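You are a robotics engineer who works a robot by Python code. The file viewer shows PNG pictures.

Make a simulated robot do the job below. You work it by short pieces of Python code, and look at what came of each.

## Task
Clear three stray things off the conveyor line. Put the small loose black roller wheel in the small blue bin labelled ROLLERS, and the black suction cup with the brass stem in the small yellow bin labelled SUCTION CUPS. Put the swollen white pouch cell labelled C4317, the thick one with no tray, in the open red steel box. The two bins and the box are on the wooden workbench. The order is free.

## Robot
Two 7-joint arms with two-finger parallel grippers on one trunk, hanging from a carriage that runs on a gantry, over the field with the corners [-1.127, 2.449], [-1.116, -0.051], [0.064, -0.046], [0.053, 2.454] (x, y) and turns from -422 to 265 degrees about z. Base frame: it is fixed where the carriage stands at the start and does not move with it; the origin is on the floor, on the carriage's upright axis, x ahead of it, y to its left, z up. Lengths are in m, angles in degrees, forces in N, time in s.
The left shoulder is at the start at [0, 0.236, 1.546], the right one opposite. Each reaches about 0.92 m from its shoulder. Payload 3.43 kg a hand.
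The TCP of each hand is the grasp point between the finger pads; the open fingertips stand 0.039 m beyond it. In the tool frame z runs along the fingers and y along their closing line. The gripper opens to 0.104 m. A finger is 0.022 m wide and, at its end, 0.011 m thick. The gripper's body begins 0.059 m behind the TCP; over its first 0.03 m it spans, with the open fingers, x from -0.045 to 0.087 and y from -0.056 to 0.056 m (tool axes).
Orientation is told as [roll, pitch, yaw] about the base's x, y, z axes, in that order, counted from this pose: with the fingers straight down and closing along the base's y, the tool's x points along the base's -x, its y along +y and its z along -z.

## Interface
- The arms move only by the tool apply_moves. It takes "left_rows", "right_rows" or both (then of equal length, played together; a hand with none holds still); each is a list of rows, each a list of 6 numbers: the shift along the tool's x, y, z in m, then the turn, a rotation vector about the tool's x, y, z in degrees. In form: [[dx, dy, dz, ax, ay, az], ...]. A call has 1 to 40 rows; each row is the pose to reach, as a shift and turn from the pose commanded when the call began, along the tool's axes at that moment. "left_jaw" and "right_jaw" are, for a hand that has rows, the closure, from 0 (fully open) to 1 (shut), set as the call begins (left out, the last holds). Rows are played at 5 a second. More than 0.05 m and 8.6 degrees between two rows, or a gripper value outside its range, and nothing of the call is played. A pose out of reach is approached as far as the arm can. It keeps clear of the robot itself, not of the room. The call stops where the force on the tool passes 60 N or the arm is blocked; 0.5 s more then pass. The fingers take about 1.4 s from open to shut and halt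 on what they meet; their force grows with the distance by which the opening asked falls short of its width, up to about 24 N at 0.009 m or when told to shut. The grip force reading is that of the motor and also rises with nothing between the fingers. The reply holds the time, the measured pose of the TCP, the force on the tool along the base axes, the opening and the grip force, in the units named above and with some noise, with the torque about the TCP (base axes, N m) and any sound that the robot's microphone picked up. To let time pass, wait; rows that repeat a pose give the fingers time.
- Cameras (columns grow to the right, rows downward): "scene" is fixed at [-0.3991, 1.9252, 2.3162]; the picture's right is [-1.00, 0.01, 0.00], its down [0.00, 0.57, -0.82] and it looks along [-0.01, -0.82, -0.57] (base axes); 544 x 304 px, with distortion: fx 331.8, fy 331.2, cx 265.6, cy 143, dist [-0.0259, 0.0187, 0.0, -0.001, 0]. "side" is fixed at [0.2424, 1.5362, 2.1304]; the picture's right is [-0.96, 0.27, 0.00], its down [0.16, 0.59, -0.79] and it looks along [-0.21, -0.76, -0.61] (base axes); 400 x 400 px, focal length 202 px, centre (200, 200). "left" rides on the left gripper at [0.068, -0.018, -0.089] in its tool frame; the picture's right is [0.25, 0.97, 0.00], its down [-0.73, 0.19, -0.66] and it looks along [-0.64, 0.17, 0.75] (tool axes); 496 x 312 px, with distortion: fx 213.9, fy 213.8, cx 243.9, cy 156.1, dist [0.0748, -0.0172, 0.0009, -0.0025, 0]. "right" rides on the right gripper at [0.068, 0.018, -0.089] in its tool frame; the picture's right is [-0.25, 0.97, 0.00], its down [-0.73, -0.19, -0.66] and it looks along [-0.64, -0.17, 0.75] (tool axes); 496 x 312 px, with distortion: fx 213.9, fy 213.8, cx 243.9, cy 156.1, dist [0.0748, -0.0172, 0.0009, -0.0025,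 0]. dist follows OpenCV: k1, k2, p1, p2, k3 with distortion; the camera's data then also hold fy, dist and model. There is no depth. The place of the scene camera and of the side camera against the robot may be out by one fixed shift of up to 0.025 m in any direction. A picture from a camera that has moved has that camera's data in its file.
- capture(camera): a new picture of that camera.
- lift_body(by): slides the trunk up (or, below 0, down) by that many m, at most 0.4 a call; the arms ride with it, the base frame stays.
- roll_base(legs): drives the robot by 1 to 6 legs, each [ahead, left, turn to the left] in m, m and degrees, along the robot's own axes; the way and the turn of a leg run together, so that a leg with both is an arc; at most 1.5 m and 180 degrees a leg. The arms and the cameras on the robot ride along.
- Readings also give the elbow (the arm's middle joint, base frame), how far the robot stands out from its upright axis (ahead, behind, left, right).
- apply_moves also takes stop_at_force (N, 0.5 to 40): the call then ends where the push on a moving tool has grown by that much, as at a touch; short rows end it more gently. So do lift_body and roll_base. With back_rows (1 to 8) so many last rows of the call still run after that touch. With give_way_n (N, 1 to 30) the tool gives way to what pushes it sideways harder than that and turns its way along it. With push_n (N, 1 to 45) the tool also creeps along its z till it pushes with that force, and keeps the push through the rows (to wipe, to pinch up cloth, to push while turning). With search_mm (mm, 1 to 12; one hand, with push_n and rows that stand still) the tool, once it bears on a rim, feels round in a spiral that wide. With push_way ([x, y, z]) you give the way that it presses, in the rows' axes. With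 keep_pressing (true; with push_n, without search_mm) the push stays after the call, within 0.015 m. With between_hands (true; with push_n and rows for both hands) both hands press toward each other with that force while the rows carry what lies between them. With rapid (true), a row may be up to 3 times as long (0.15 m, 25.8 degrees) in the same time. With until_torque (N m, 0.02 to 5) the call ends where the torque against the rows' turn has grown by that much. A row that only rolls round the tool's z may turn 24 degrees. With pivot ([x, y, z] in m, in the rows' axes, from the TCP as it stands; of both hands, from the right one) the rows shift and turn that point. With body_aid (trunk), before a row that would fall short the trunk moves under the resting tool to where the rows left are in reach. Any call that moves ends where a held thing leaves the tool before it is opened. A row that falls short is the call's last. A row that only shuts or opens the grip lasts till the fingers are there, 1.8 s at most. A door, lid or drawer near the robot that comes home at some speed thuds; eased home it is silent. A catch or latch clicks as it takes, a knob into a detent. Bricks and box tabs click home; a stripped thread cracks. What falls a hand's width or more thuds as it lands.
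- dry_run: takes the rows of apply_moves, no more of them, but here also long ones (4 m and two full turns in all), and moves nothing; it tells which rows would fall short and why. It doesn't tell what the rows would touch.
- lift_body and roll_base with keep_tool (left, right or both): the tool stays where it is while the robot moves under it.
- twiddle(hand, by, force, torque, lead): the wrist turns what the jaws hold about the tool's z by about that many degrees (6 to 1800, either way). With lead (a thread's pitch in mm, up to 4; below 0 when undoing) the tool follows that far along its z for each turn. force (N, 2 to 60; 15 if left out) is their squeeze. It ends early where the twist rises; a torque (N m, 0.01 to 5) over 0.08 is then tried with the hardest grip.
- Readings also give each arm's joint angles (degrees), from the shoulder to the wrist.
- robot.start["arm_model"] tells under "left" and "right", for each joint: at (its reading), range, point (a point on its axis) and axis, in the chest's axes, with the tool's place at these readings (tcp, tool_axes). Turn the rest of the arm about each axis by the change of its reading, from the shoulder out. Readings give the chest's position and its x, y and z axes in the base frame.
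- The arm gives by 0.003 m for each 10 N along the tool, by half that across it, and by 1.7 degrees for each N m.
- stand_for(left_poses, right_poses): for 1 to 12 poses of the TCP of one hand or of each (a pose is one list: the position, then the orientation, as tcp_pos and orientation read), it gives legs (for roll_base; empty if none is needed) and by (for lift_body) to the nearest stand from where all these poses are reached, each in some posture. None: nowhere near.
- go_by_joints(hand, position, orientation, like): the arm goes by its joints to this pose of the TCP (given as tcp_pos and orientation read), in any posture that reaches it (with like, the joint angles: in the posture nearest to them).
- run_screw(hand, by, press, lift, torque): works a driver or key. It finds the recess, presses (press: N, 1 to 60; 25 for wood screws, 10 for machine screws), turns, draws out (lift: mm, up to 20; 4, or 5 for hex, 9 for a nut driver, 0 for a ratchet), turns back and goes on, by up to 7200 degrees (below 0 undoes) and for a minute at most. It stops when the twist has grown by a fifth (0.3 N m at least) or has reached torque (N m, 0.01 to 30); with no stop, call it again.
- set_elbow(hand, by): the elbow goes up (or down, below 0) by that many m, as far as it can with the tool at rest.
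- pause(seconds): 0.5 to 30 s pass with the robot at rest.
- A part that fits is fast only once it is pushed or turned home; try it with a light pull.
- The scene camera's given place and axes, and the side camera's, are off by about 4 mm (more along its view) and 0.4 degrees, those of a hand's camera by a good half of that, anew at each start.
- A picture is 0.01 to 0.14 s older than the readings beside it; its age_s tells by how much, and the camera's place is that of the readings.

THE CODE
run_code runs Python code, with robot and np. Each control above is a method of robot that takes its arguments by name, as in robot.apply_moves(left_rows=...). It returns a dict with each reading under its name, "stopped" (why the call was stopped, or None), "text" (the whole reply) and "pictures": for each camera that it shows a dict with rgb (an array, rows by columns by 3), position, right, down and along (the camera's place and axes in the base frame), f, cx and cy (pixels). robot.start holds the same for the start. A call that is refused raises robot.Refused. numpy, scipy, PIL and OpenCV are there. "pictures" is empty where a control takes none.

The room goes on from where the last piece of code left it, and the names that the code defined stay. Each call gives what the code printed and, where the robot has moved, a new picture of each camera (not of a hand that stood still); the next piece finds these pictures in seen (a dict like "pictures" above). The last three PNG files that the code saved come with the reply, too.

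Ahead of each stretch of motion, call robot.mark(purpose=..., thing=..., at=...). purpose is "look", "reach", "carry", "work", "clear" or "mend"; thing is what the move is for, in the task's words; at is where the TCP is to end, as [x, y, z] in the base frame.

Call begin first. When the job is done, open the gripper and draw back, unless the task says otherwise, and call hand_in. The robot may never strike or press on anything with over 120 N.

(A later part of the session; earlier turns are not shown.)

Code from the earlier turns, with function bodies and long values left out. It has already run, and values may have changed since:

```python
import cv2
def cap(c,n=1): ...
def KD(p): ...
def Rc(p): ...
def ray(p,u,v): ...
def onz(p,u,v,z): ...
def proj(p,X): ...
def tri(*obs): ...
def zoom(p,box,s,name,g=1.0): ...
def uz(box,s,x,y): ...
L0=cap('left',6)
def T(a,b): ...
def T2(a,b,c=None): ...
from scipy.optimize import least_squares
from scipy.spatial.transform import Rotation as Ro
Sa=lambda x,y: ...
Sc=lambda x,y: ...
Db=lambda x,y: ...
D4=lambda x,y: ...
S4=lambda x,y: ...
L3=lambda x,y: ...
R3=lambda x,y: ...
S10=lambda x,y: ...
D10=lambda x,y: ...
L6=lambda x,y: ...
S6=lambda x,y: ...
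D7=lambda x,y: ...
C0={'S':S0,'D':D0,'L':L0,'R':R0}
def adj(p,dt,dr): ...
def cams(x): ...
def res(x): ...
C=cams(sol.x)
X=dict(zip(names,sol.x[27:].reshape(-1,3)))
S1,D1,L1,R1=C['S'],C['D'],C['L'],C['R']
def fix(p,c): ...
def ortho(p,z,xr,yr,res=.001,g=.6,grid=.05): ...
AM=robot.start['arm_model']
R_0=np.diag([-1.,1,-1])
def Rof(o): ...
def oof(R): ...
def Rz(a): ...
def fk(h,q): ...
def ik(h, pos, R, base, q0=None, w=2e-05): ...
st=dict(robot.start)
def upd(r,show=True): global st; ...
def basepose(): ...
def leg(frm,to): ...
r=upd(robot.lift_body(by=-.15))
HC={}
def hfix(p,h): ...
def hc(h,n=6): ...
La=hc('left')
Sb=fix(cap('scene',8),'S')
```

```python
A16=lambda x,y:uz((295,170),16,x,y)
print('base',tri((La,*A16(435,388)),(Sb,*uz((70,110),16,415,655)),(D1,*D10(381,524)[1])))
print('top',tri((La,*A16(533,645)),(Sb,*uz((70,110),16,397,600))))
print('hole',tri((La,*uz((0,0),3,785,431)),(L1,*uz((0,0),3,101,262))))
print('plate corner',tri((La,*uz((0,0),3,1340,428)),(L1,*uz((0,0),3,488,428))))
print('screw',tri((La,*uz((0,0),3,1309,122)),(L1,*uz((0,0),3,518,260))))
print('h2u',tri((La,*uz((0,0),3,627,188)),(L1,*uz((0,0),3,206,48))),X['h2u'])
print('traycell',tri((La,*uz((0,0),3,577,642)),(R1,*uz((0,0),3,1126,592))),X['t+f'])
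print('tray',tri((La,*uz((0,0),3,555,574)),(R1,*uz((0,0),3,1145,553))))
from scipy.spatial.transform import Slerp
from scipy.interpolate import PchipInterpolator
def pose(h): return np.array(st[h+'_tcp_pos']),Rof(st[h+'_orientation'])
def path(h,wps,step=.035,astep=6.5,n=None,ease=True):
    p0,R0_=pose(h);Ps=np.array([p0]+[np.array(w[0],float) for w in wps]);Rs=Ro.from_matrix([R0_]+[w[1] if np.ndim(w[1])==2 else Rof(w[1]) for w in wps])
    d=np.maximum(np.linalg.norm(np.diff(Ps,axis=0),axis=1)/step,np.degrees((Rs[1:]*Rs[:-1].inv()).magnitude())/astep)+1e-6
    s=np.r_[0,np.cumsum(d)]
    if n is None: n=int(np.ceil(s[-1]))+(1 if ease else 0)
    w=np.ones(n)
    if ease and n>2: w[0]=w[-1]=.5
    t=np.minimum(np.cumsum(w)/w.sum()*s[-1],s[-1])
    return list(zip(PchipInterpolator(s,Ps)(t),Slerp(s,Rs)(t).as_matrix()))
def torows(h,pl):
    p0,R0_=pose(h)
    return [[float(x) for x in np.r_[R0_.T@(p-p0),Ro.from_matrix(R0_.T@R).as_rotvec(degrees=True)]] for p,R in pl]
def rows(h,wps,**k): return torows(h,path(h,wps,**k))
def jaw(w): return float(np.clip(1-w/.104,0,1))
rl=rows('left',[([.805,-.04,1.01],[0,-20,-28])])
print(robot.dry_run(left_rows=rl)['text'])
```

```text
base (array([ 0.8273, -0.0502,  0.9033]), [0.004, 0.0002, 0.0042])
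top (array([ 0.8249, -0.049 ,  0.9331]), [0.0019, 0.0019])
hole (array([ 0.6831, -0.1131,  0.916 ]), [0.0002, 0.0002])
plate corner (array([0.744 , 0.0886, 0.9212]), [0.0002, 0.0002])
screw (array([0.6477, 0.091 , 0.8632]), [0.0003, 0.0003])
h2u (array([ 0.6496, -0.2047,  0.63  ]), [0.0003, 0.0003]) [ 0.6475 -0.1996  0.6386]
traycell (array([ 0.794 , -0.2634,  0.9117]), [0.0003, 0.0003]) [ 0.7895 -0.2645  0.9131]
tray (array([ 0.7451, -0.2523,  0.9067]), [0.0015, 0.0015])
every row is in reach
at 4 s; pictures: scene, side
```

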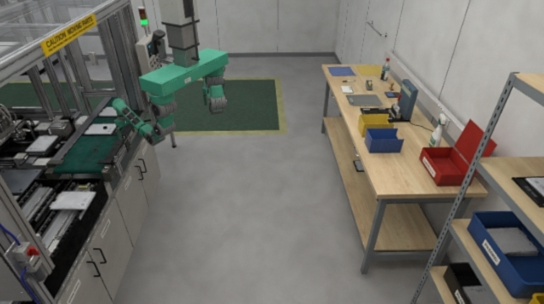

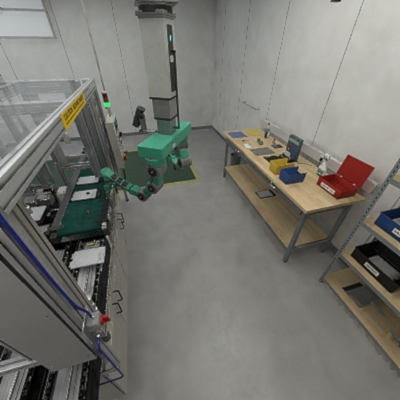

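```python
Rg=Rof([0,-20,-28]);G=np.array([.826,-.05,.917])-.03*Rg[:,2]
robot.mark(purpose='reach',thing='black suction cup with the brass stem',at=G.tolist())
r=upd(robot.apply_moves(left_rows=rows('left',[([.73,-.05,1.03],[0,-14,-29]),(G-.055*Rg[:,2],Rg)]),left_jaw=jaw(.06)))
Lb=hc('left');zoom(Lb,None,3,'c.png',.6)
print(proj(Lb,[[.826,-.05,.9],[.826,-.05,.933]])*3+1.5)
```

```text
stopped: None clock 6.5 base [0.0551, 0.0003, -32.7] chest [0.0544, 0.0006, 1.3963]
left [0.8002, -0.0361, 0.9965] [0.0, -19.9, -28.1] F [0.5, -0.4, -0.3] M [-0.01, 0.0, -0.02] w 0.0595 g 0.1 q [12.5, 33.7, 2.2, 66.7, 152.0, 99.8, 141.4]
right [0.0446, -0.5932, 1.0501] [0.0, 0.0, -32.4] F [-0.1, -0.2, 0.4] M [0.01, -0.01, -0.01] w 0.1039 g 0.0 q [41.1, -26.1, 62.0, 78.8, 115.7, 152.9, 74.6]
{"left joints allow a turn about the tool's z of": [310.0, -30.0]}
[[737.3315 210.0872]
 [727.5648 294.8122]]
at 7 s; pictures: scene, left, side, c.png
```

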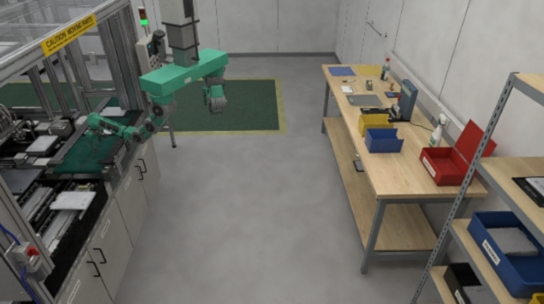

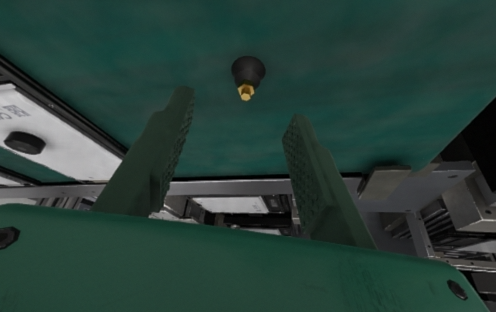

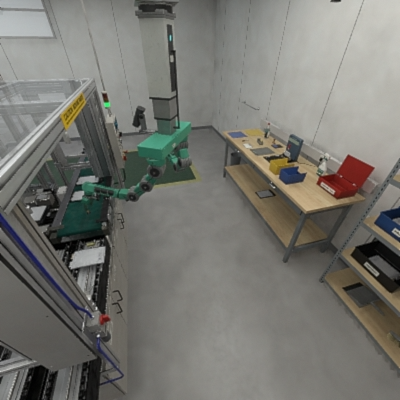

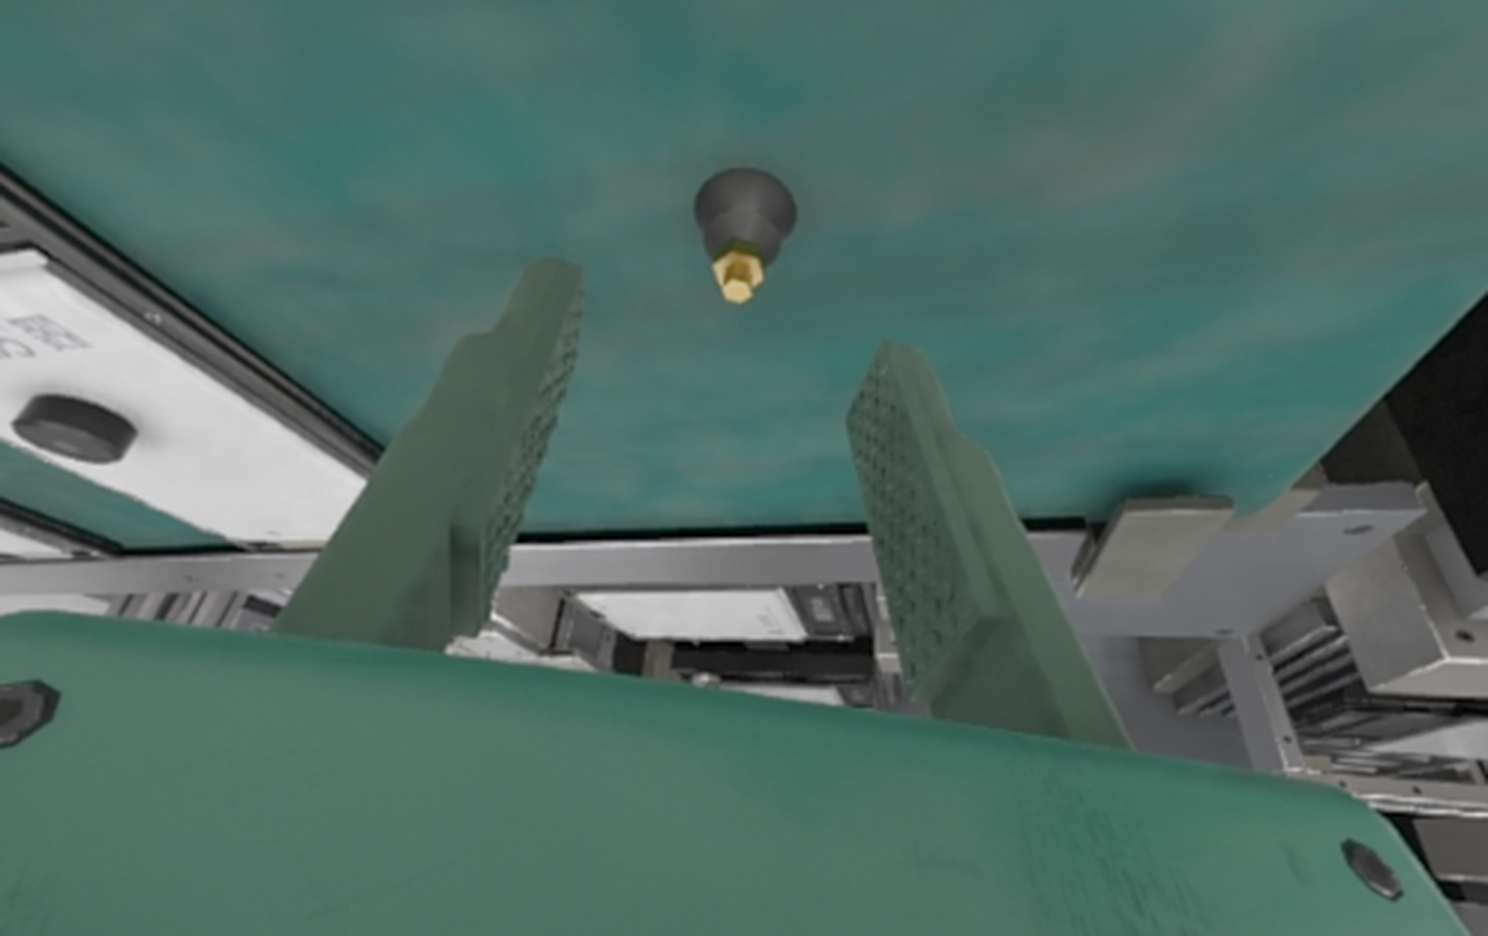

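```python
Z3=lambda x,y:uz((0,0),3,x,y)
print('top',tri((La,*A16(533,645)),(Lb,*Z3(737,291))))
print('base',tri((La,*A16(435,388)),(Lb,*Z3(745,208))))
print('hex',tri((La,*A16(513,582)),(Lb,*Z3(738,270))))
print('dia',onz(Lb,*Z3(695,208),.9)-onz(Lb,*Z3(797,214),.9))
print('roller',tri((Lb,*Z3(75,429)),(Sb,*uz((70,110),16,562,283)),(D1,*D10(378,333)[1])))
print('tcell',tri((Lb,*Z3(35,249)),(La,*Z3(577,642)),(R1,*Z3(1126,592))))
zoom(Lb,(0,90,70,170),12,'a.png',.6)
zoom(Lb,(220,45,280,110),14,'b.png',.6)
```

```text
top (array([ 0.8286, -0.0482,  0.9289]), [0.0003, 0.0003])
base (array([ 0.8273, -0.0484,  0.8983]), [0.0003, 0.0003])
hex (array([ 0.8272, -0.0481,  0.9227]), [0.0003, 0.0003])
dia [-0.0073 -0.0286  0.    ]
roller (array([ 0.8673, -0.3416,  0.9251]), [0.0006, 0.0004, 0.001])
tcell (array([ 0.795 , -0.2635,  0.9116]), [0.0012, 0.0004, 0.001])
at 7 s; pictures: a.png, b.png
```

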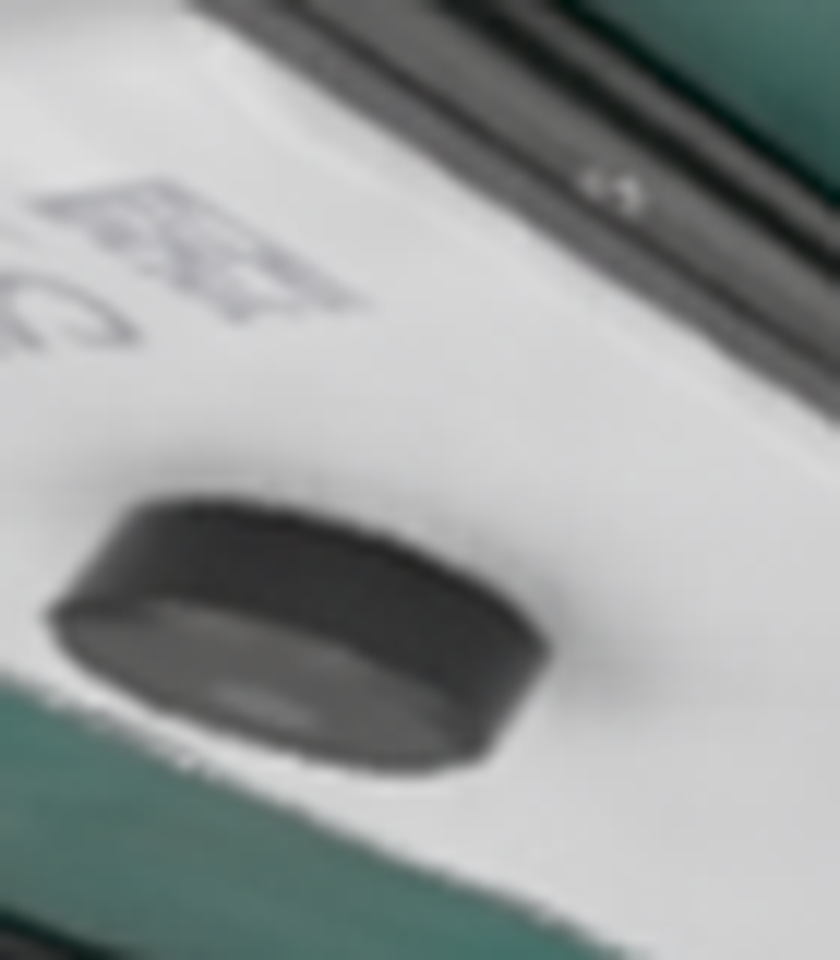

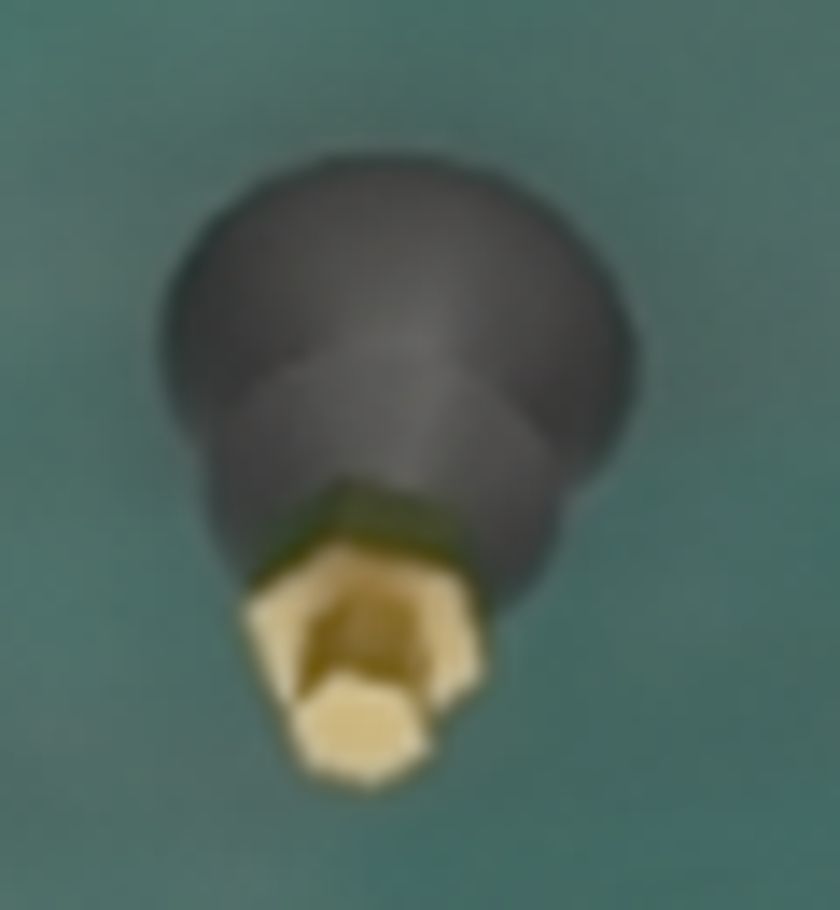

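```python
def ontool(p,u,v,tp,tR,axis,val):
    o,d=ray(p,u,v);o=tR.T@(o-tp);d=tR.T@d;return o+d*(val-o[axis])/d[axis]
tp,tR=pose('left')
for q in[(885,343),(848,420),(912,703),(975,620)]: print(ontool(Lb,*Z3(*q),tp,tR,1,.02975))
for q in[(975,345),(930,412),(1030,672),(1110,600)]: print(ontool(L1,*Z3(*q),np.array(robot.start['left_tcp_pos']),Rof(robot.start['left_orientation']),1,.052))
```

```text
[0.0107 0.0298 0.0296]
[-0.0102  0.0297  0.0299]
[-0.0109  0.0297 -0.0395]
[ 0.0088  0.0297 -0.0386]
[0.0139 0.052  0.0352]
[-0.0063  0.052   0.0376]
[-0.0073  0.052  -0.0312]
[ 0.0125  0.052  -0.0318]
at 7 s; pictures: none, as the robot has not moved
```

```python
for z in(.03,.035,.039,.045):
    print(z,ontool(Lb,*Z3(885,343),tp,tR,2,z),ontool(Lb,*Z3(582,266),tp,tR,2,z),end=' ')
    a=np.array(robot.start['left_tcp_pos']),Rof(robot.start['left_orientation'])
    print(ontool(L1,*Z3(975,345),*a,2,z),ontool(L1,*Z3(474,219),*a,2,z))
zoom(Lb,(140,70,340,170),7,'a.png',.6)
zoom(L0,(110,55,360,165),6,'b.png',.6)
zoom(cap('scene',8),(80,100,170,170),12,'c.png',.7)
```

```text
0.03 [0.0105 0.0299 0.03  ] [ 0.0112 -0.0331  0.03  ] [0.0162 0.0491 0.03  ] [ 0.0167 -0.0507  0.03  ]
0.035 [0.008 0.032 0.035] [ 0.0088 -0.0337  0.035 ] [0.014  0.0519 0.035 ] [ 0.0144 -0.0521  0.035 ]
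0.039 [0.0061 0.0336 0.039 ] [ 0.0069 -0.0342  0.039 ] [0.0121 0.0541 0.039 ] [ 0.0126 -0.0533  0.039 ]
0.045 [0.0031 0.036  0.045 ] [ 0.004  -0.0349  0.045 ] [0.0094 0.0575 0.045 ] [ 0.0099 -0.055   0.045 ]
at 7 s; pictures: a.png, b.png, c.png
```

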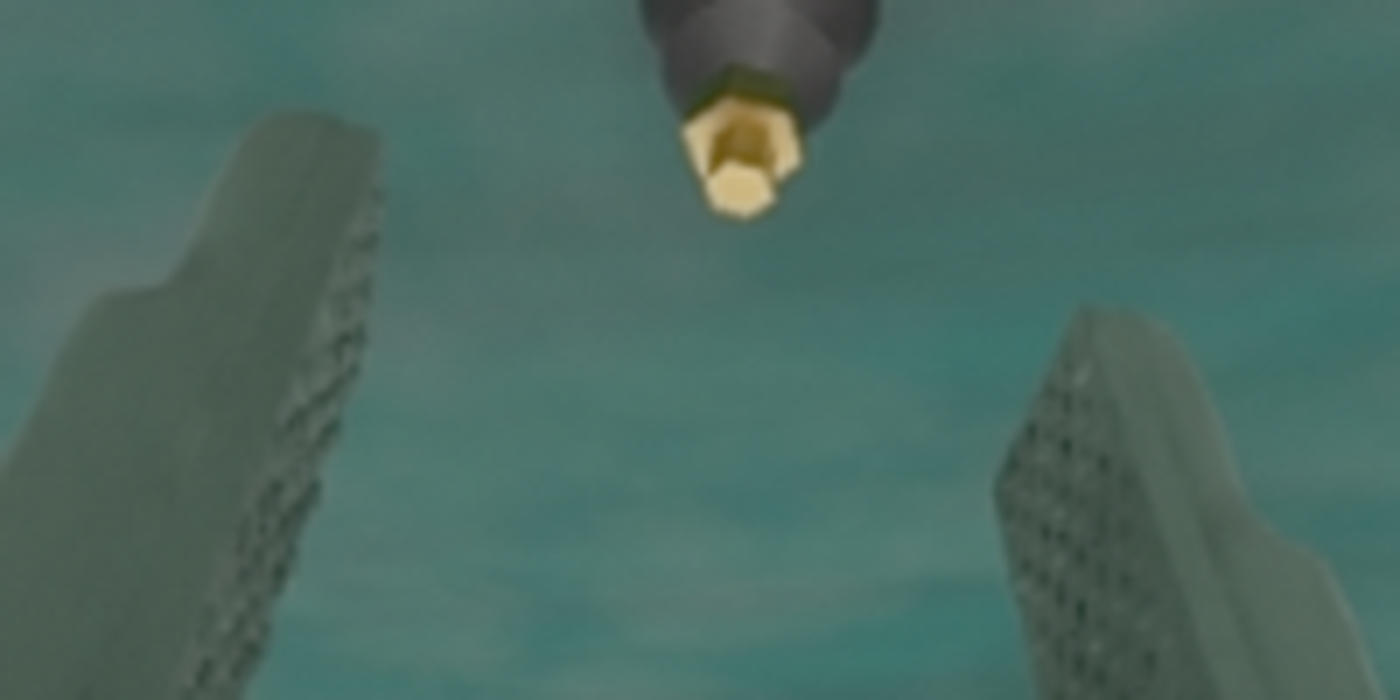

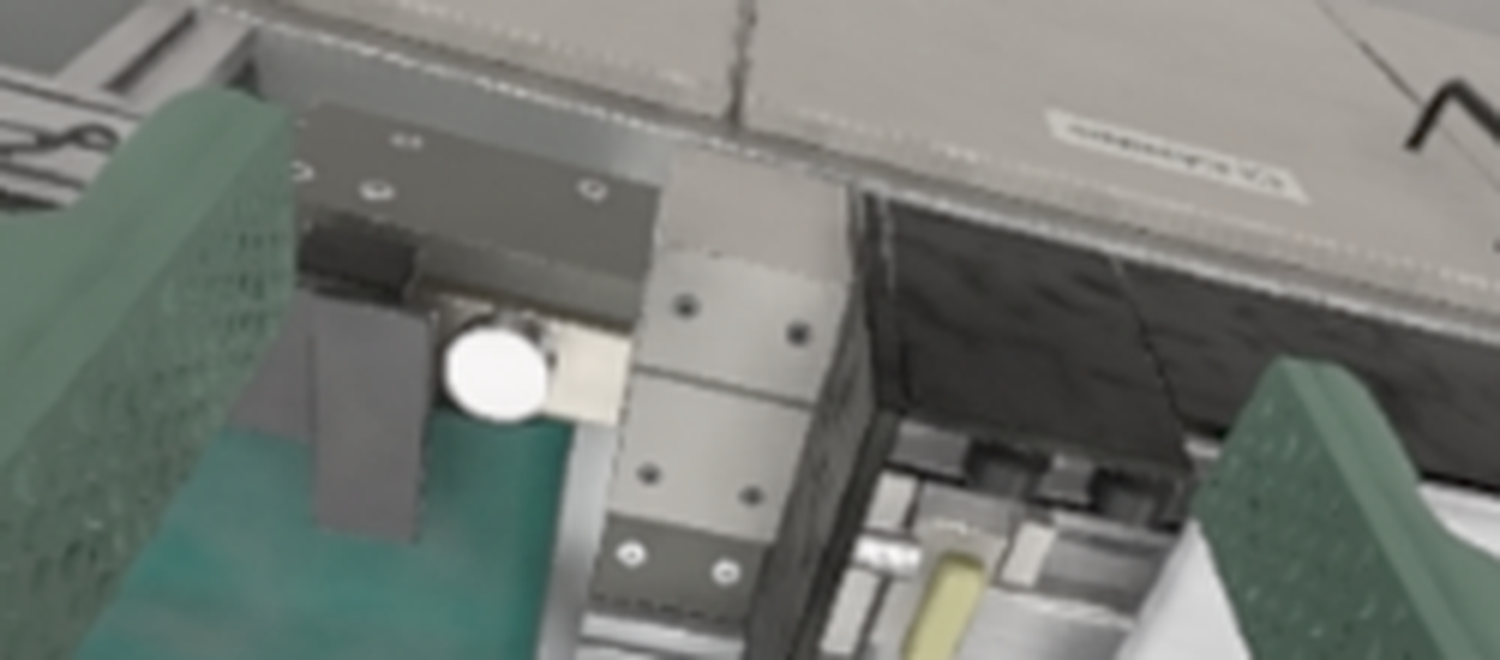

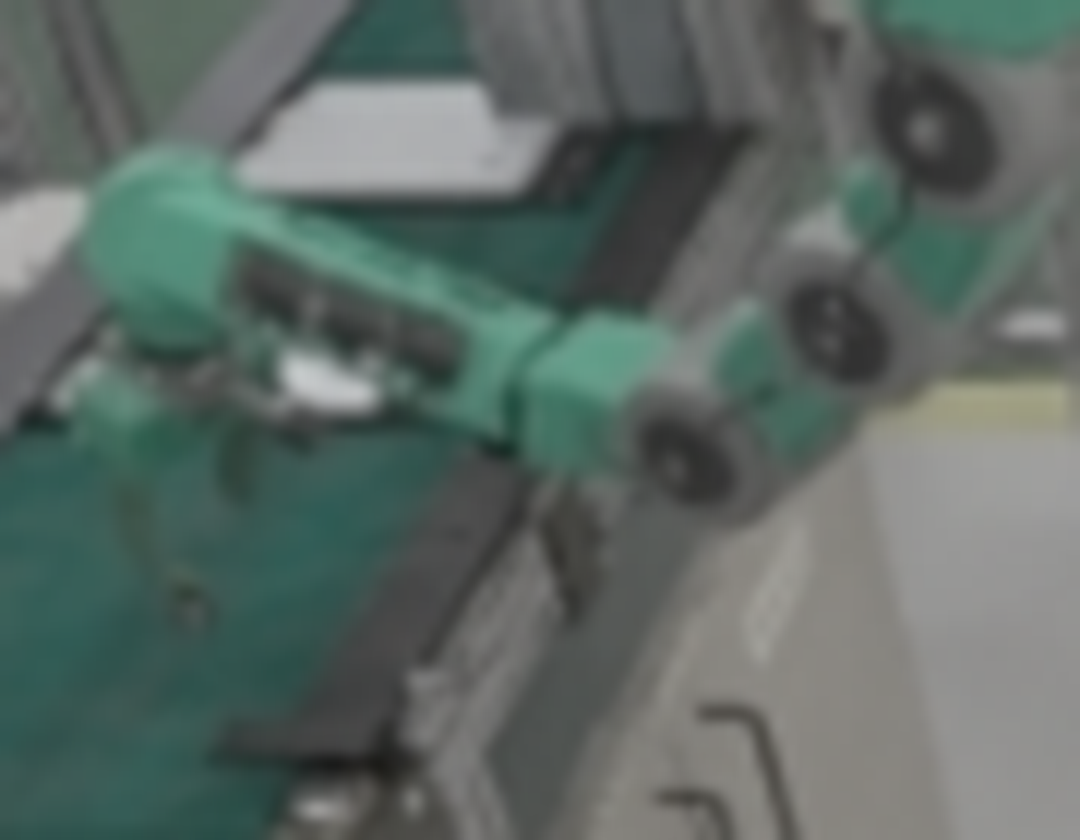

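```python
def toolcam(p,tp,tR):
    q=dict(p);q['position']=tR.T@(p['position']-tp)
    for k in('right','down','along'): q[k]=tR.T@p[k]
    return q
TL0=toolcam(L1,np.array(robot.start['left_tcp_pos']),Rof(robot.start['left_orientation']));TLb=toolcam(Lb,tp,tR)
print(TL0['position'],TLb['position'],TL0['along'],TLb['along'])
pl=[((975,345),(885,343)),((930,412),(848,420)),((1030,672),(912,703)),((1110,600),(975,620))]
mi=[((474,219),(582,266)),((298,443),(478,540)),((318,560),(478,632)),((318,273),(463,337))]
def f(x):
    r=[];Xs=x[1:].reshape(-1,3)
    for (a,b),s,P_ in zip(pl+mi,[1]*4+[-1]*4,Xs):
        r+=[proj(TLb,P_)[0]-Z3(*a),proj(TLb,P_+[0,-s*.0222,x[0]])[0]-Z3(*b)]
    return np.concatenate(r)
s=least_squares(f,np.r_[-.01,np.array([[0,.05,0]]*4+[[0,-.05,0]]*4).ravel()],x_scale=.01);print(s.cost,s.x[0]);print(s.x[1:].reshape(-1,3))
```

```text
[ 0.0701 -0.0168 -0.0882] [ 0.0689 -0.0187 -0.0895] [-0.6354  0.1656  0.7542] [-0.6345  0.1683  0.7544]
6.450337265396845 -0.008561219569984983
[[ 0.0136  0.0495  0.0321]
 [-0.0078  0.0506  0.0358]
 [-0.0087  0.0506 -0.0323]
 [ 0.0134  0.0482 -0.0344]
 [ 0.0102 -0.0556  0.0407]
 [ 0.0102 -0.0546 -0.0307]
 [-0.0092 -0.0548 -0.0307]
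 [ 0.0131 -0.0664  0.003 ]]
at 7 s; pictures: none, as the robot has not moved
```

```python
tipz=lambda w:.039-.19*(.104-w)
G=np.array([.8275,-.0483,.9125])-.0195*Rg[:,2]-.001*Rg[:,0];print(G)
robot.mark(purpose='reach',thing='black suction cup with the brass stem',at=G.tolist())
r=upd(robot.apply_moves(left_rows=rows('left',[(G,Rg)],step=.018),left_jaw=jaw(.041)))
if r['stopped'] is None and abs(r['left_contact_force'][2])<6:
    r=upd(robot.apply_moves(left_rows=[[0]*6],left_jaw=1))
Lc=hc('left');zoom(Lc,(140,40,360,240),5,'c.png',.6)
```

```text
[ 0.8224 -0.0456  0.9312]
stopped: None clock 7.9 base [0.0551, 0.0003, -32.7] chest [0.0545, 0.0006, 1.3963]
left [0.8233, -0.047, 0.9299] [0.0, -19.9, -28.1] F [0.1, 1.2, -0.1] M [-0.02, -0.01, 0.01] w 0.0408 g 0.1 q [12.3, 42.5, -4.3, 51.2, 159.1, 82.7, 147.8]
right [0.0448, -0.5933, 1.0501] [0.0, 0.0, -32.4] F [-0.9, -0.6, -0.4] M [-0.01, 0.0, 0.05] w 0.1039 g 0.0 q [41.1, -26.1, 62.0, 78.8, 115.7, 152.9, 74.6]
{"left joints allow a turn about the tool's z of": [320.0, -20.0]}
stopped: None clock 9.1 base [0.0551, 0.0003, -32.7] chest [0.0545, 0.0006, 1.3963]
left [0.8234, -0.0463, 0.9298] [0.0, -19.9, -28.1] F [0.1, -0.3, 0.7] M [0.02, 0.0, -0.03] w 0.0216 g 24.1 q [12.3, 42.4, -4.2, 51.4, 159.0, 82.9, 147.7]
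right [0.0447, -0.5932, 1.0501] [0.0, 0.0, -32.4] F [0.2, -0.3, -0.4] M [-0.01, -0.02, -0.02] w 0.1039 g 0.0 q [41.1, -26.1, 62.0, 78.8, 115.7, 152.9, 74.6]
{'left_mean force': [-0.07, -0.12, -0.14], 'right_mean force': [0.03, 0.4, 0.12], "left joints allow a turn about the tool's z of": [320.0, -20.0]}
at 9 s; pictures: scene, left, side, c.png
```

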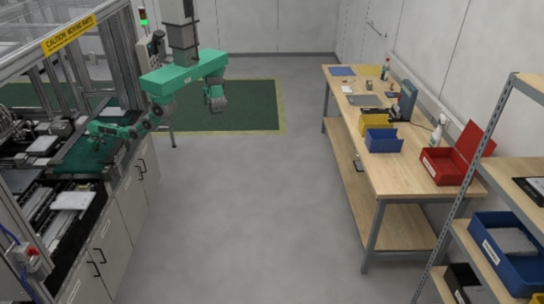

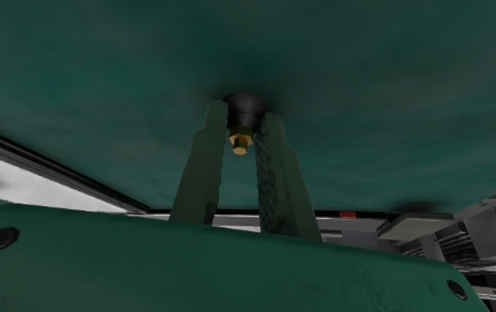

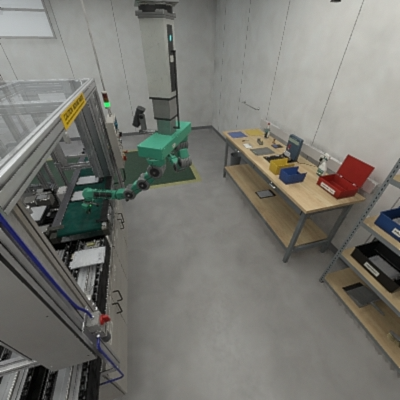

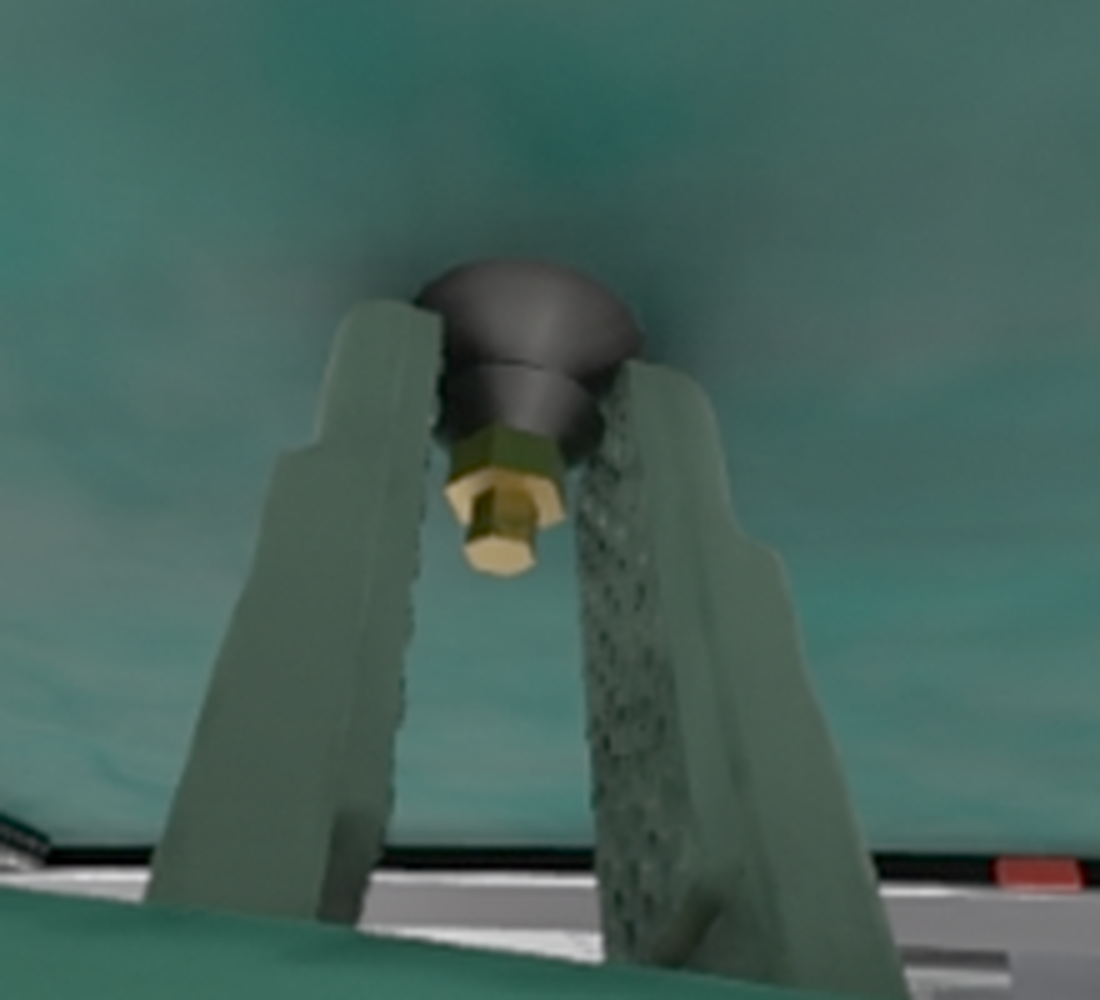

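```python
TC={'left':toolcam(Lc,*pose('left')),'right':toolcam(R1,np.array(robot.start['right_tcp_pos']),Rof(robot.start['right_orientation']))}
def camat(h,p,R):
    q=dict(TC[h]);q['position']=p+R@TC[h]['position']
    for k in('right','down','along'): q[k]=R@TC[h][k]
    return q
cell=np.array([[.646,.39,.9],[.646,.54,.9],[.86,.54,.9],[.86,.39,.9]])
for rel,yaw,t in(([.60,.30,1.11],-22,10),([.64,.28,1.11],-22,5),([.64,.28,1.11],-22,15),([.64,.2,1.11],-10,10),([.66,.28,1.11],-28,10)):
    p=Rz(33)@np.array(rel)+[.055,0,0];R=Rof([0,-t,33+yaw])
    print(p,proj(camat('left',p,R),cell).round().tolist(),ik('left',p,R,[.055,0,33,1.396],st['left_joint angles'])[:2])
```

```text
[0.3948 0.5784 1.11  ] [[82.0, 106.0], [175.0, 136.0], [158.0, 187.0], [91.0, 171.0]] (array([  7.9,  23. ,  32.4,  61.3, 132.8, 138. ,  99.7]), 0.0)
[0.4393 0.5834 1.11  ] [[73.0, 99.0], [174.0, 133.0], [154.0, 195.0], [81.0, 177.0]] (array([  4.7,  37.4,  25.3,  47.9, 132.2, 134.7, 103.9]), 0.0)
[0.4393 0.5834 1.11  ] [[75.0, 67.0], [179.0, 105.0], [162.0, 162.0], [91.0, 144.0]] (array([  6.3,  32.7,  18.2,  64.8, 141.3, 128.3, 108.2]), 0.0)
[0.4828 0.5163 1.11  ] [[100.0, 50.0], [202.0, 109.0], [156.0, 167.0], [78.0, 137.0]] (array([ -2.8,  34.9,  19.3,  60.2, 133. , 131.9, 124.9]), 0.0)
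[0.456  0.5943 1.11  ] [[83.0, 88.0], [184.0, 117.0], [173.0, 179.0], [104.0, 165.0]] (array([  5.6,  41.6,  16.9,  52.3, 139.7, 128.3, 102.1]), 0.0)
at 9 s; pictures: none, as the robot has not moved
```

```python
b=basepose();p=Rz(b[2])@np.array([.63,.26,1.11])+[b[0],b[1],0]
robot.mark(purpose='carry',thing='black suction cup with the brass stem',at=p.tolist())
tp,tR=pose('left')
r=upd(robot.apply_moves(left_rows=rows('left',[(tp+[-.005,0,.045],tR),(p,[0,-8,b[2]-22])])))
if r['stopped'] is None and r['left_gripper_width']>.01:
    robot.mark(purpose='reach',thing='small loose black roller wheel',at=[.86,-.342,.945])
    r=upd(robot.roll_base(legs=[leg(basepose(),[.055,0,33])]))
```

```text
stopped: None clock 11.2 base [0.0551, 0.0003, -32.7] chest [0.0545, 0.0007, 1.3963]
left [0.7248, -0.1219, 1.1117] [0.1, -8.3, -54.4] F [0.5, 0.0, 0.3] M [-0.08, 0.0, 0.01] w 0.0216 g 23.9 q [3.1, 37.0, 14.6, 63.8, 131.2, 138.0, 103.9]
right [0.0448, -0.5933, 1.05] [0.0, 0.0, -32.4] F [0.0, 0.0, 0.4] M [0.0, 0.01, -0.01] w 0.1039 g 0.0 q [41.1, -26.1, 62.0, 78.8, 115.7, 152.9, 74.6]
{"left joints allow a turn about the tool's z of": [280.0, -70.0]}
stopped: None clock 14.5 base [0.0586, 0.0002, 33.4] chest [0.0536, -0.0005, 1.3966]
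left [0.4411, 0.5611, 1.111] [0.1, -7.8, 11.4] F [-0.4, -0.6, -0.2] M [-0.01, -0.01, 0.01] w 0.0216 g 24.0 q [2.8, 37.5, 14.6, 63.2, 130.6, 138.3, 103.8]
right [0.5924, -0.2531, 1.0503] [0.0, 0.0, 33.4] F [-0.8, 0.3, 0.0] M [0.0, 0.0, 0.05] w 0.1039 g 0.1 q [41.1, -26.1, 62.0, 78.7, 115.7, 152.9, 74.6]
at 15 s; pictures: scene, right, left, side
```

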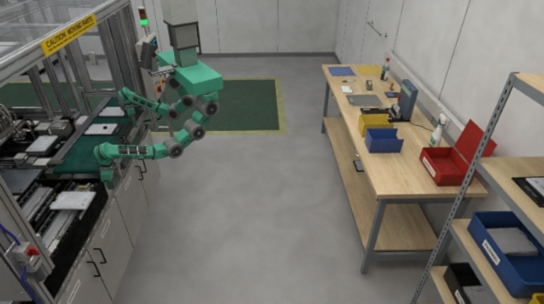

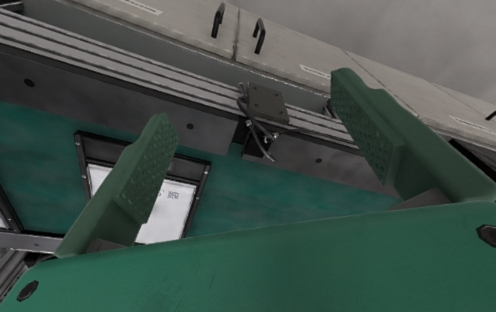

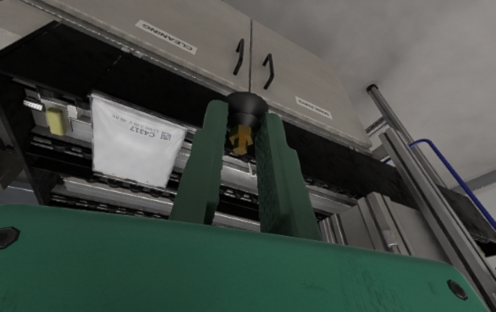

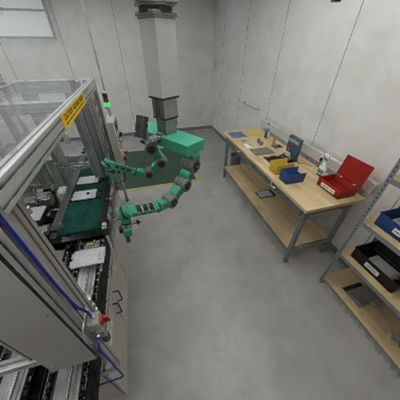

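```python
Ld=hc('left',12);Ra=hc('right');Se=fix(cap('scene',8),'S');De=fix(cap('side',8),'D')
zoom(Ld,(10,50,220,220),7,'a.png',.55)
Rg=Rof([0,-15,0]);G=np.array([.867,-.3416,.925])-.02*Rg[:,2]
print(ik('right',G,Rg,basepose(),st['right_joint angles'])[:2])
print(robot.dry_run(right_rows=rows('right',[([.77,-.325,1.04],[0,-11,9]),(G-.055*Rg[:,2],Rg),(G-[0,0,.005],Rg)]))['text'])
```

```text
(array([ 46.4,  44.6,   9.6,  31.5, 159.2,  84.4, 141.9]), 0.0001)
every row is in reach
at 15 s; pictures: scene, side, a.png
```

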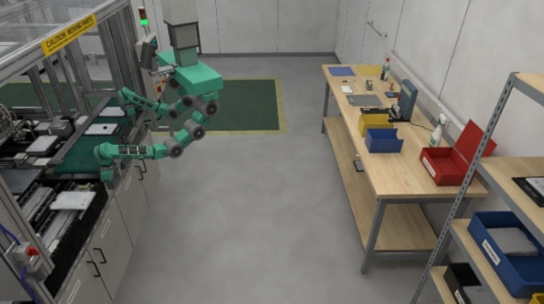

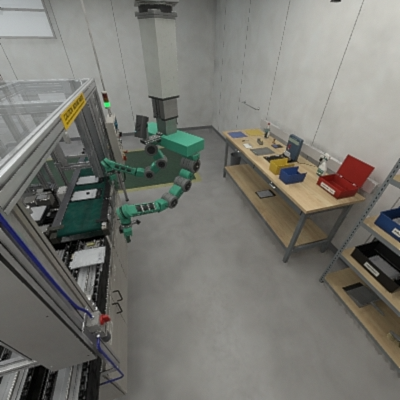

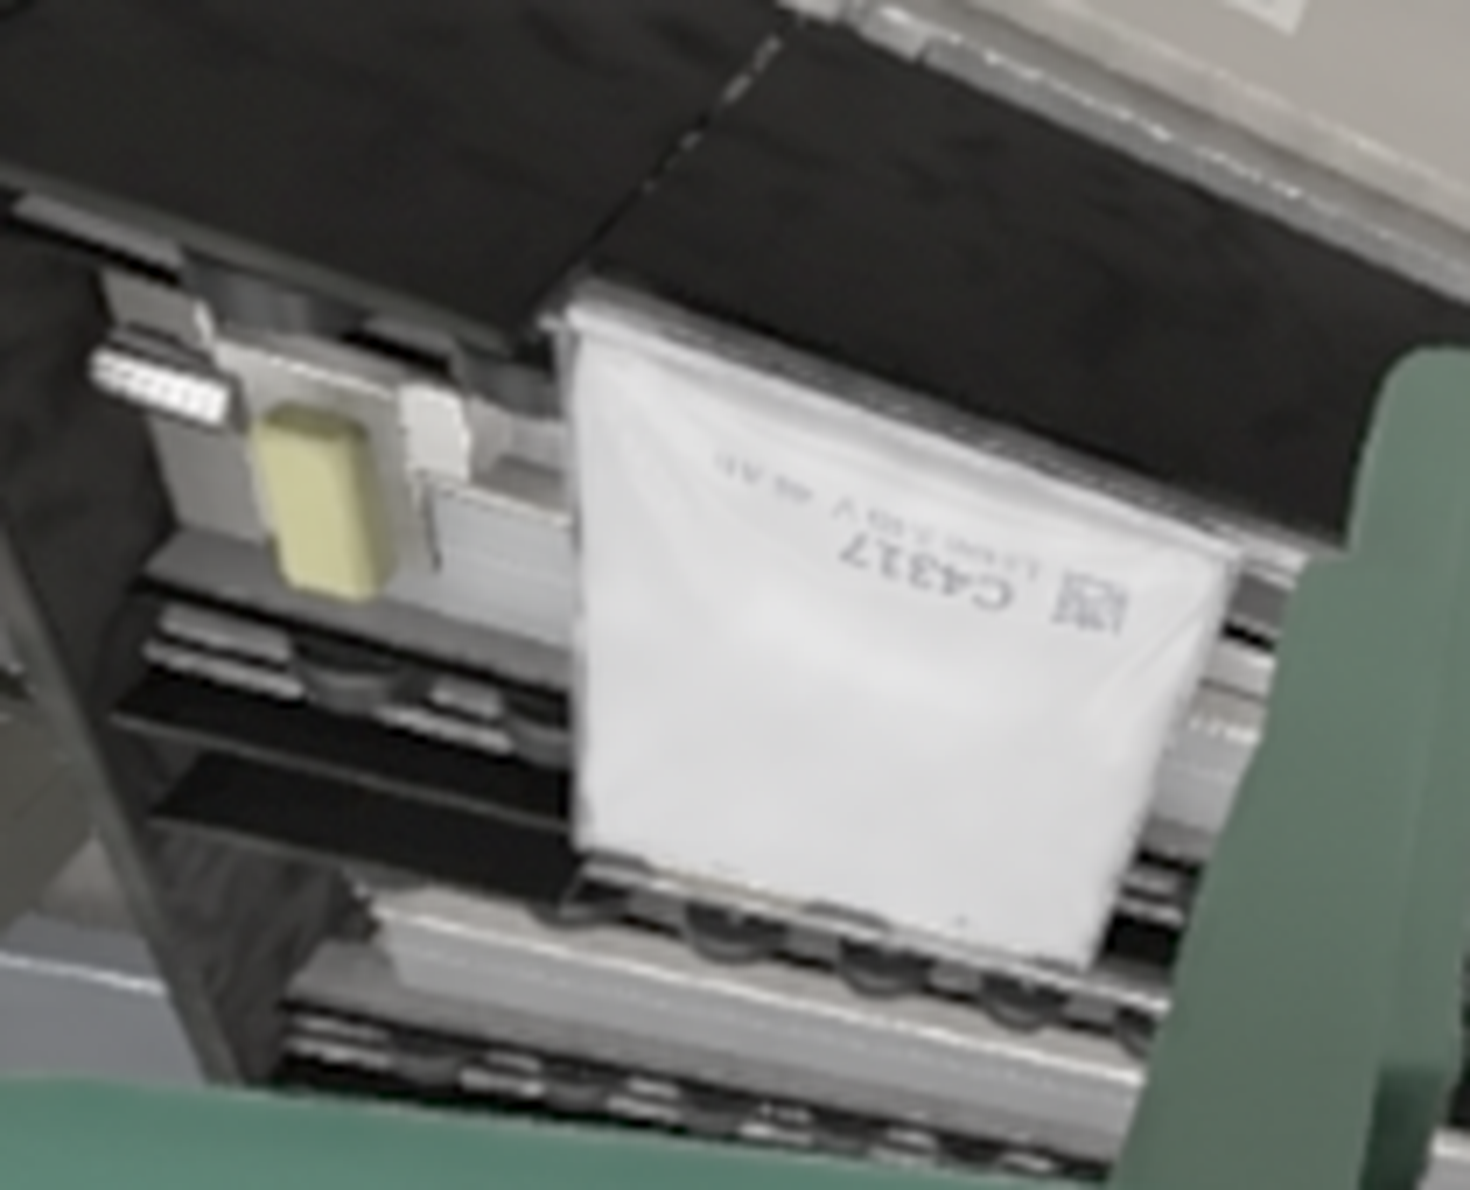

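```python
robot.mark(purpose='reach',thing='small loose black roller wheel',at=G.tolist())
r=upd(robot.apply_moves(right_rows=rows('right',[([.77,-.325,1.04],[0,-11,9]),(G-.05*Rg[:,2],Rg)]),right_jaw=jaw(.046)))
Rb=hc('right');zoom(Rb,None,3,'c.png',.7);zoom(Rb,(190,20,310,140),8,'a.png',.6);zoom(Ra,(120,140,230,250),9,'b.png',.7)
print(proj(Rb,[[.867,-.3416,.925]]))
```

```text
stopped: None clock 17.0 base [0.0585, 0.0002, 33.4] chest [0.0535, -0.0004, 1.3966]
left [0.4409, 0.5614, 1.111] [0.1, -7.8, 11.5] F [0.7, -0.3, -0.3] M [0.03, -0.01, 0.0] w 0.0216 g 24.4 q [2.8, 37.5, 14.6, 63.2, 130.6, 138.3, 103.8]
right [0.8473, -0.3435, 0.9923] [0.1, -15.0, -0.1] F [0.1, 0.8, -0.1] M [0.01, 0.0, -0.01] w 0.0456 g 0.1 q [46.9, 37.0, 14.8, 44.3, 153.7, 97.9, 136.6]
{"right joints allow a turn about the tool's z of": [30.0, -310.0]}
[[246.2023  87.728 ]]
at 17 s; pictures: scene, right, side, c.png, a.png, b.png
```

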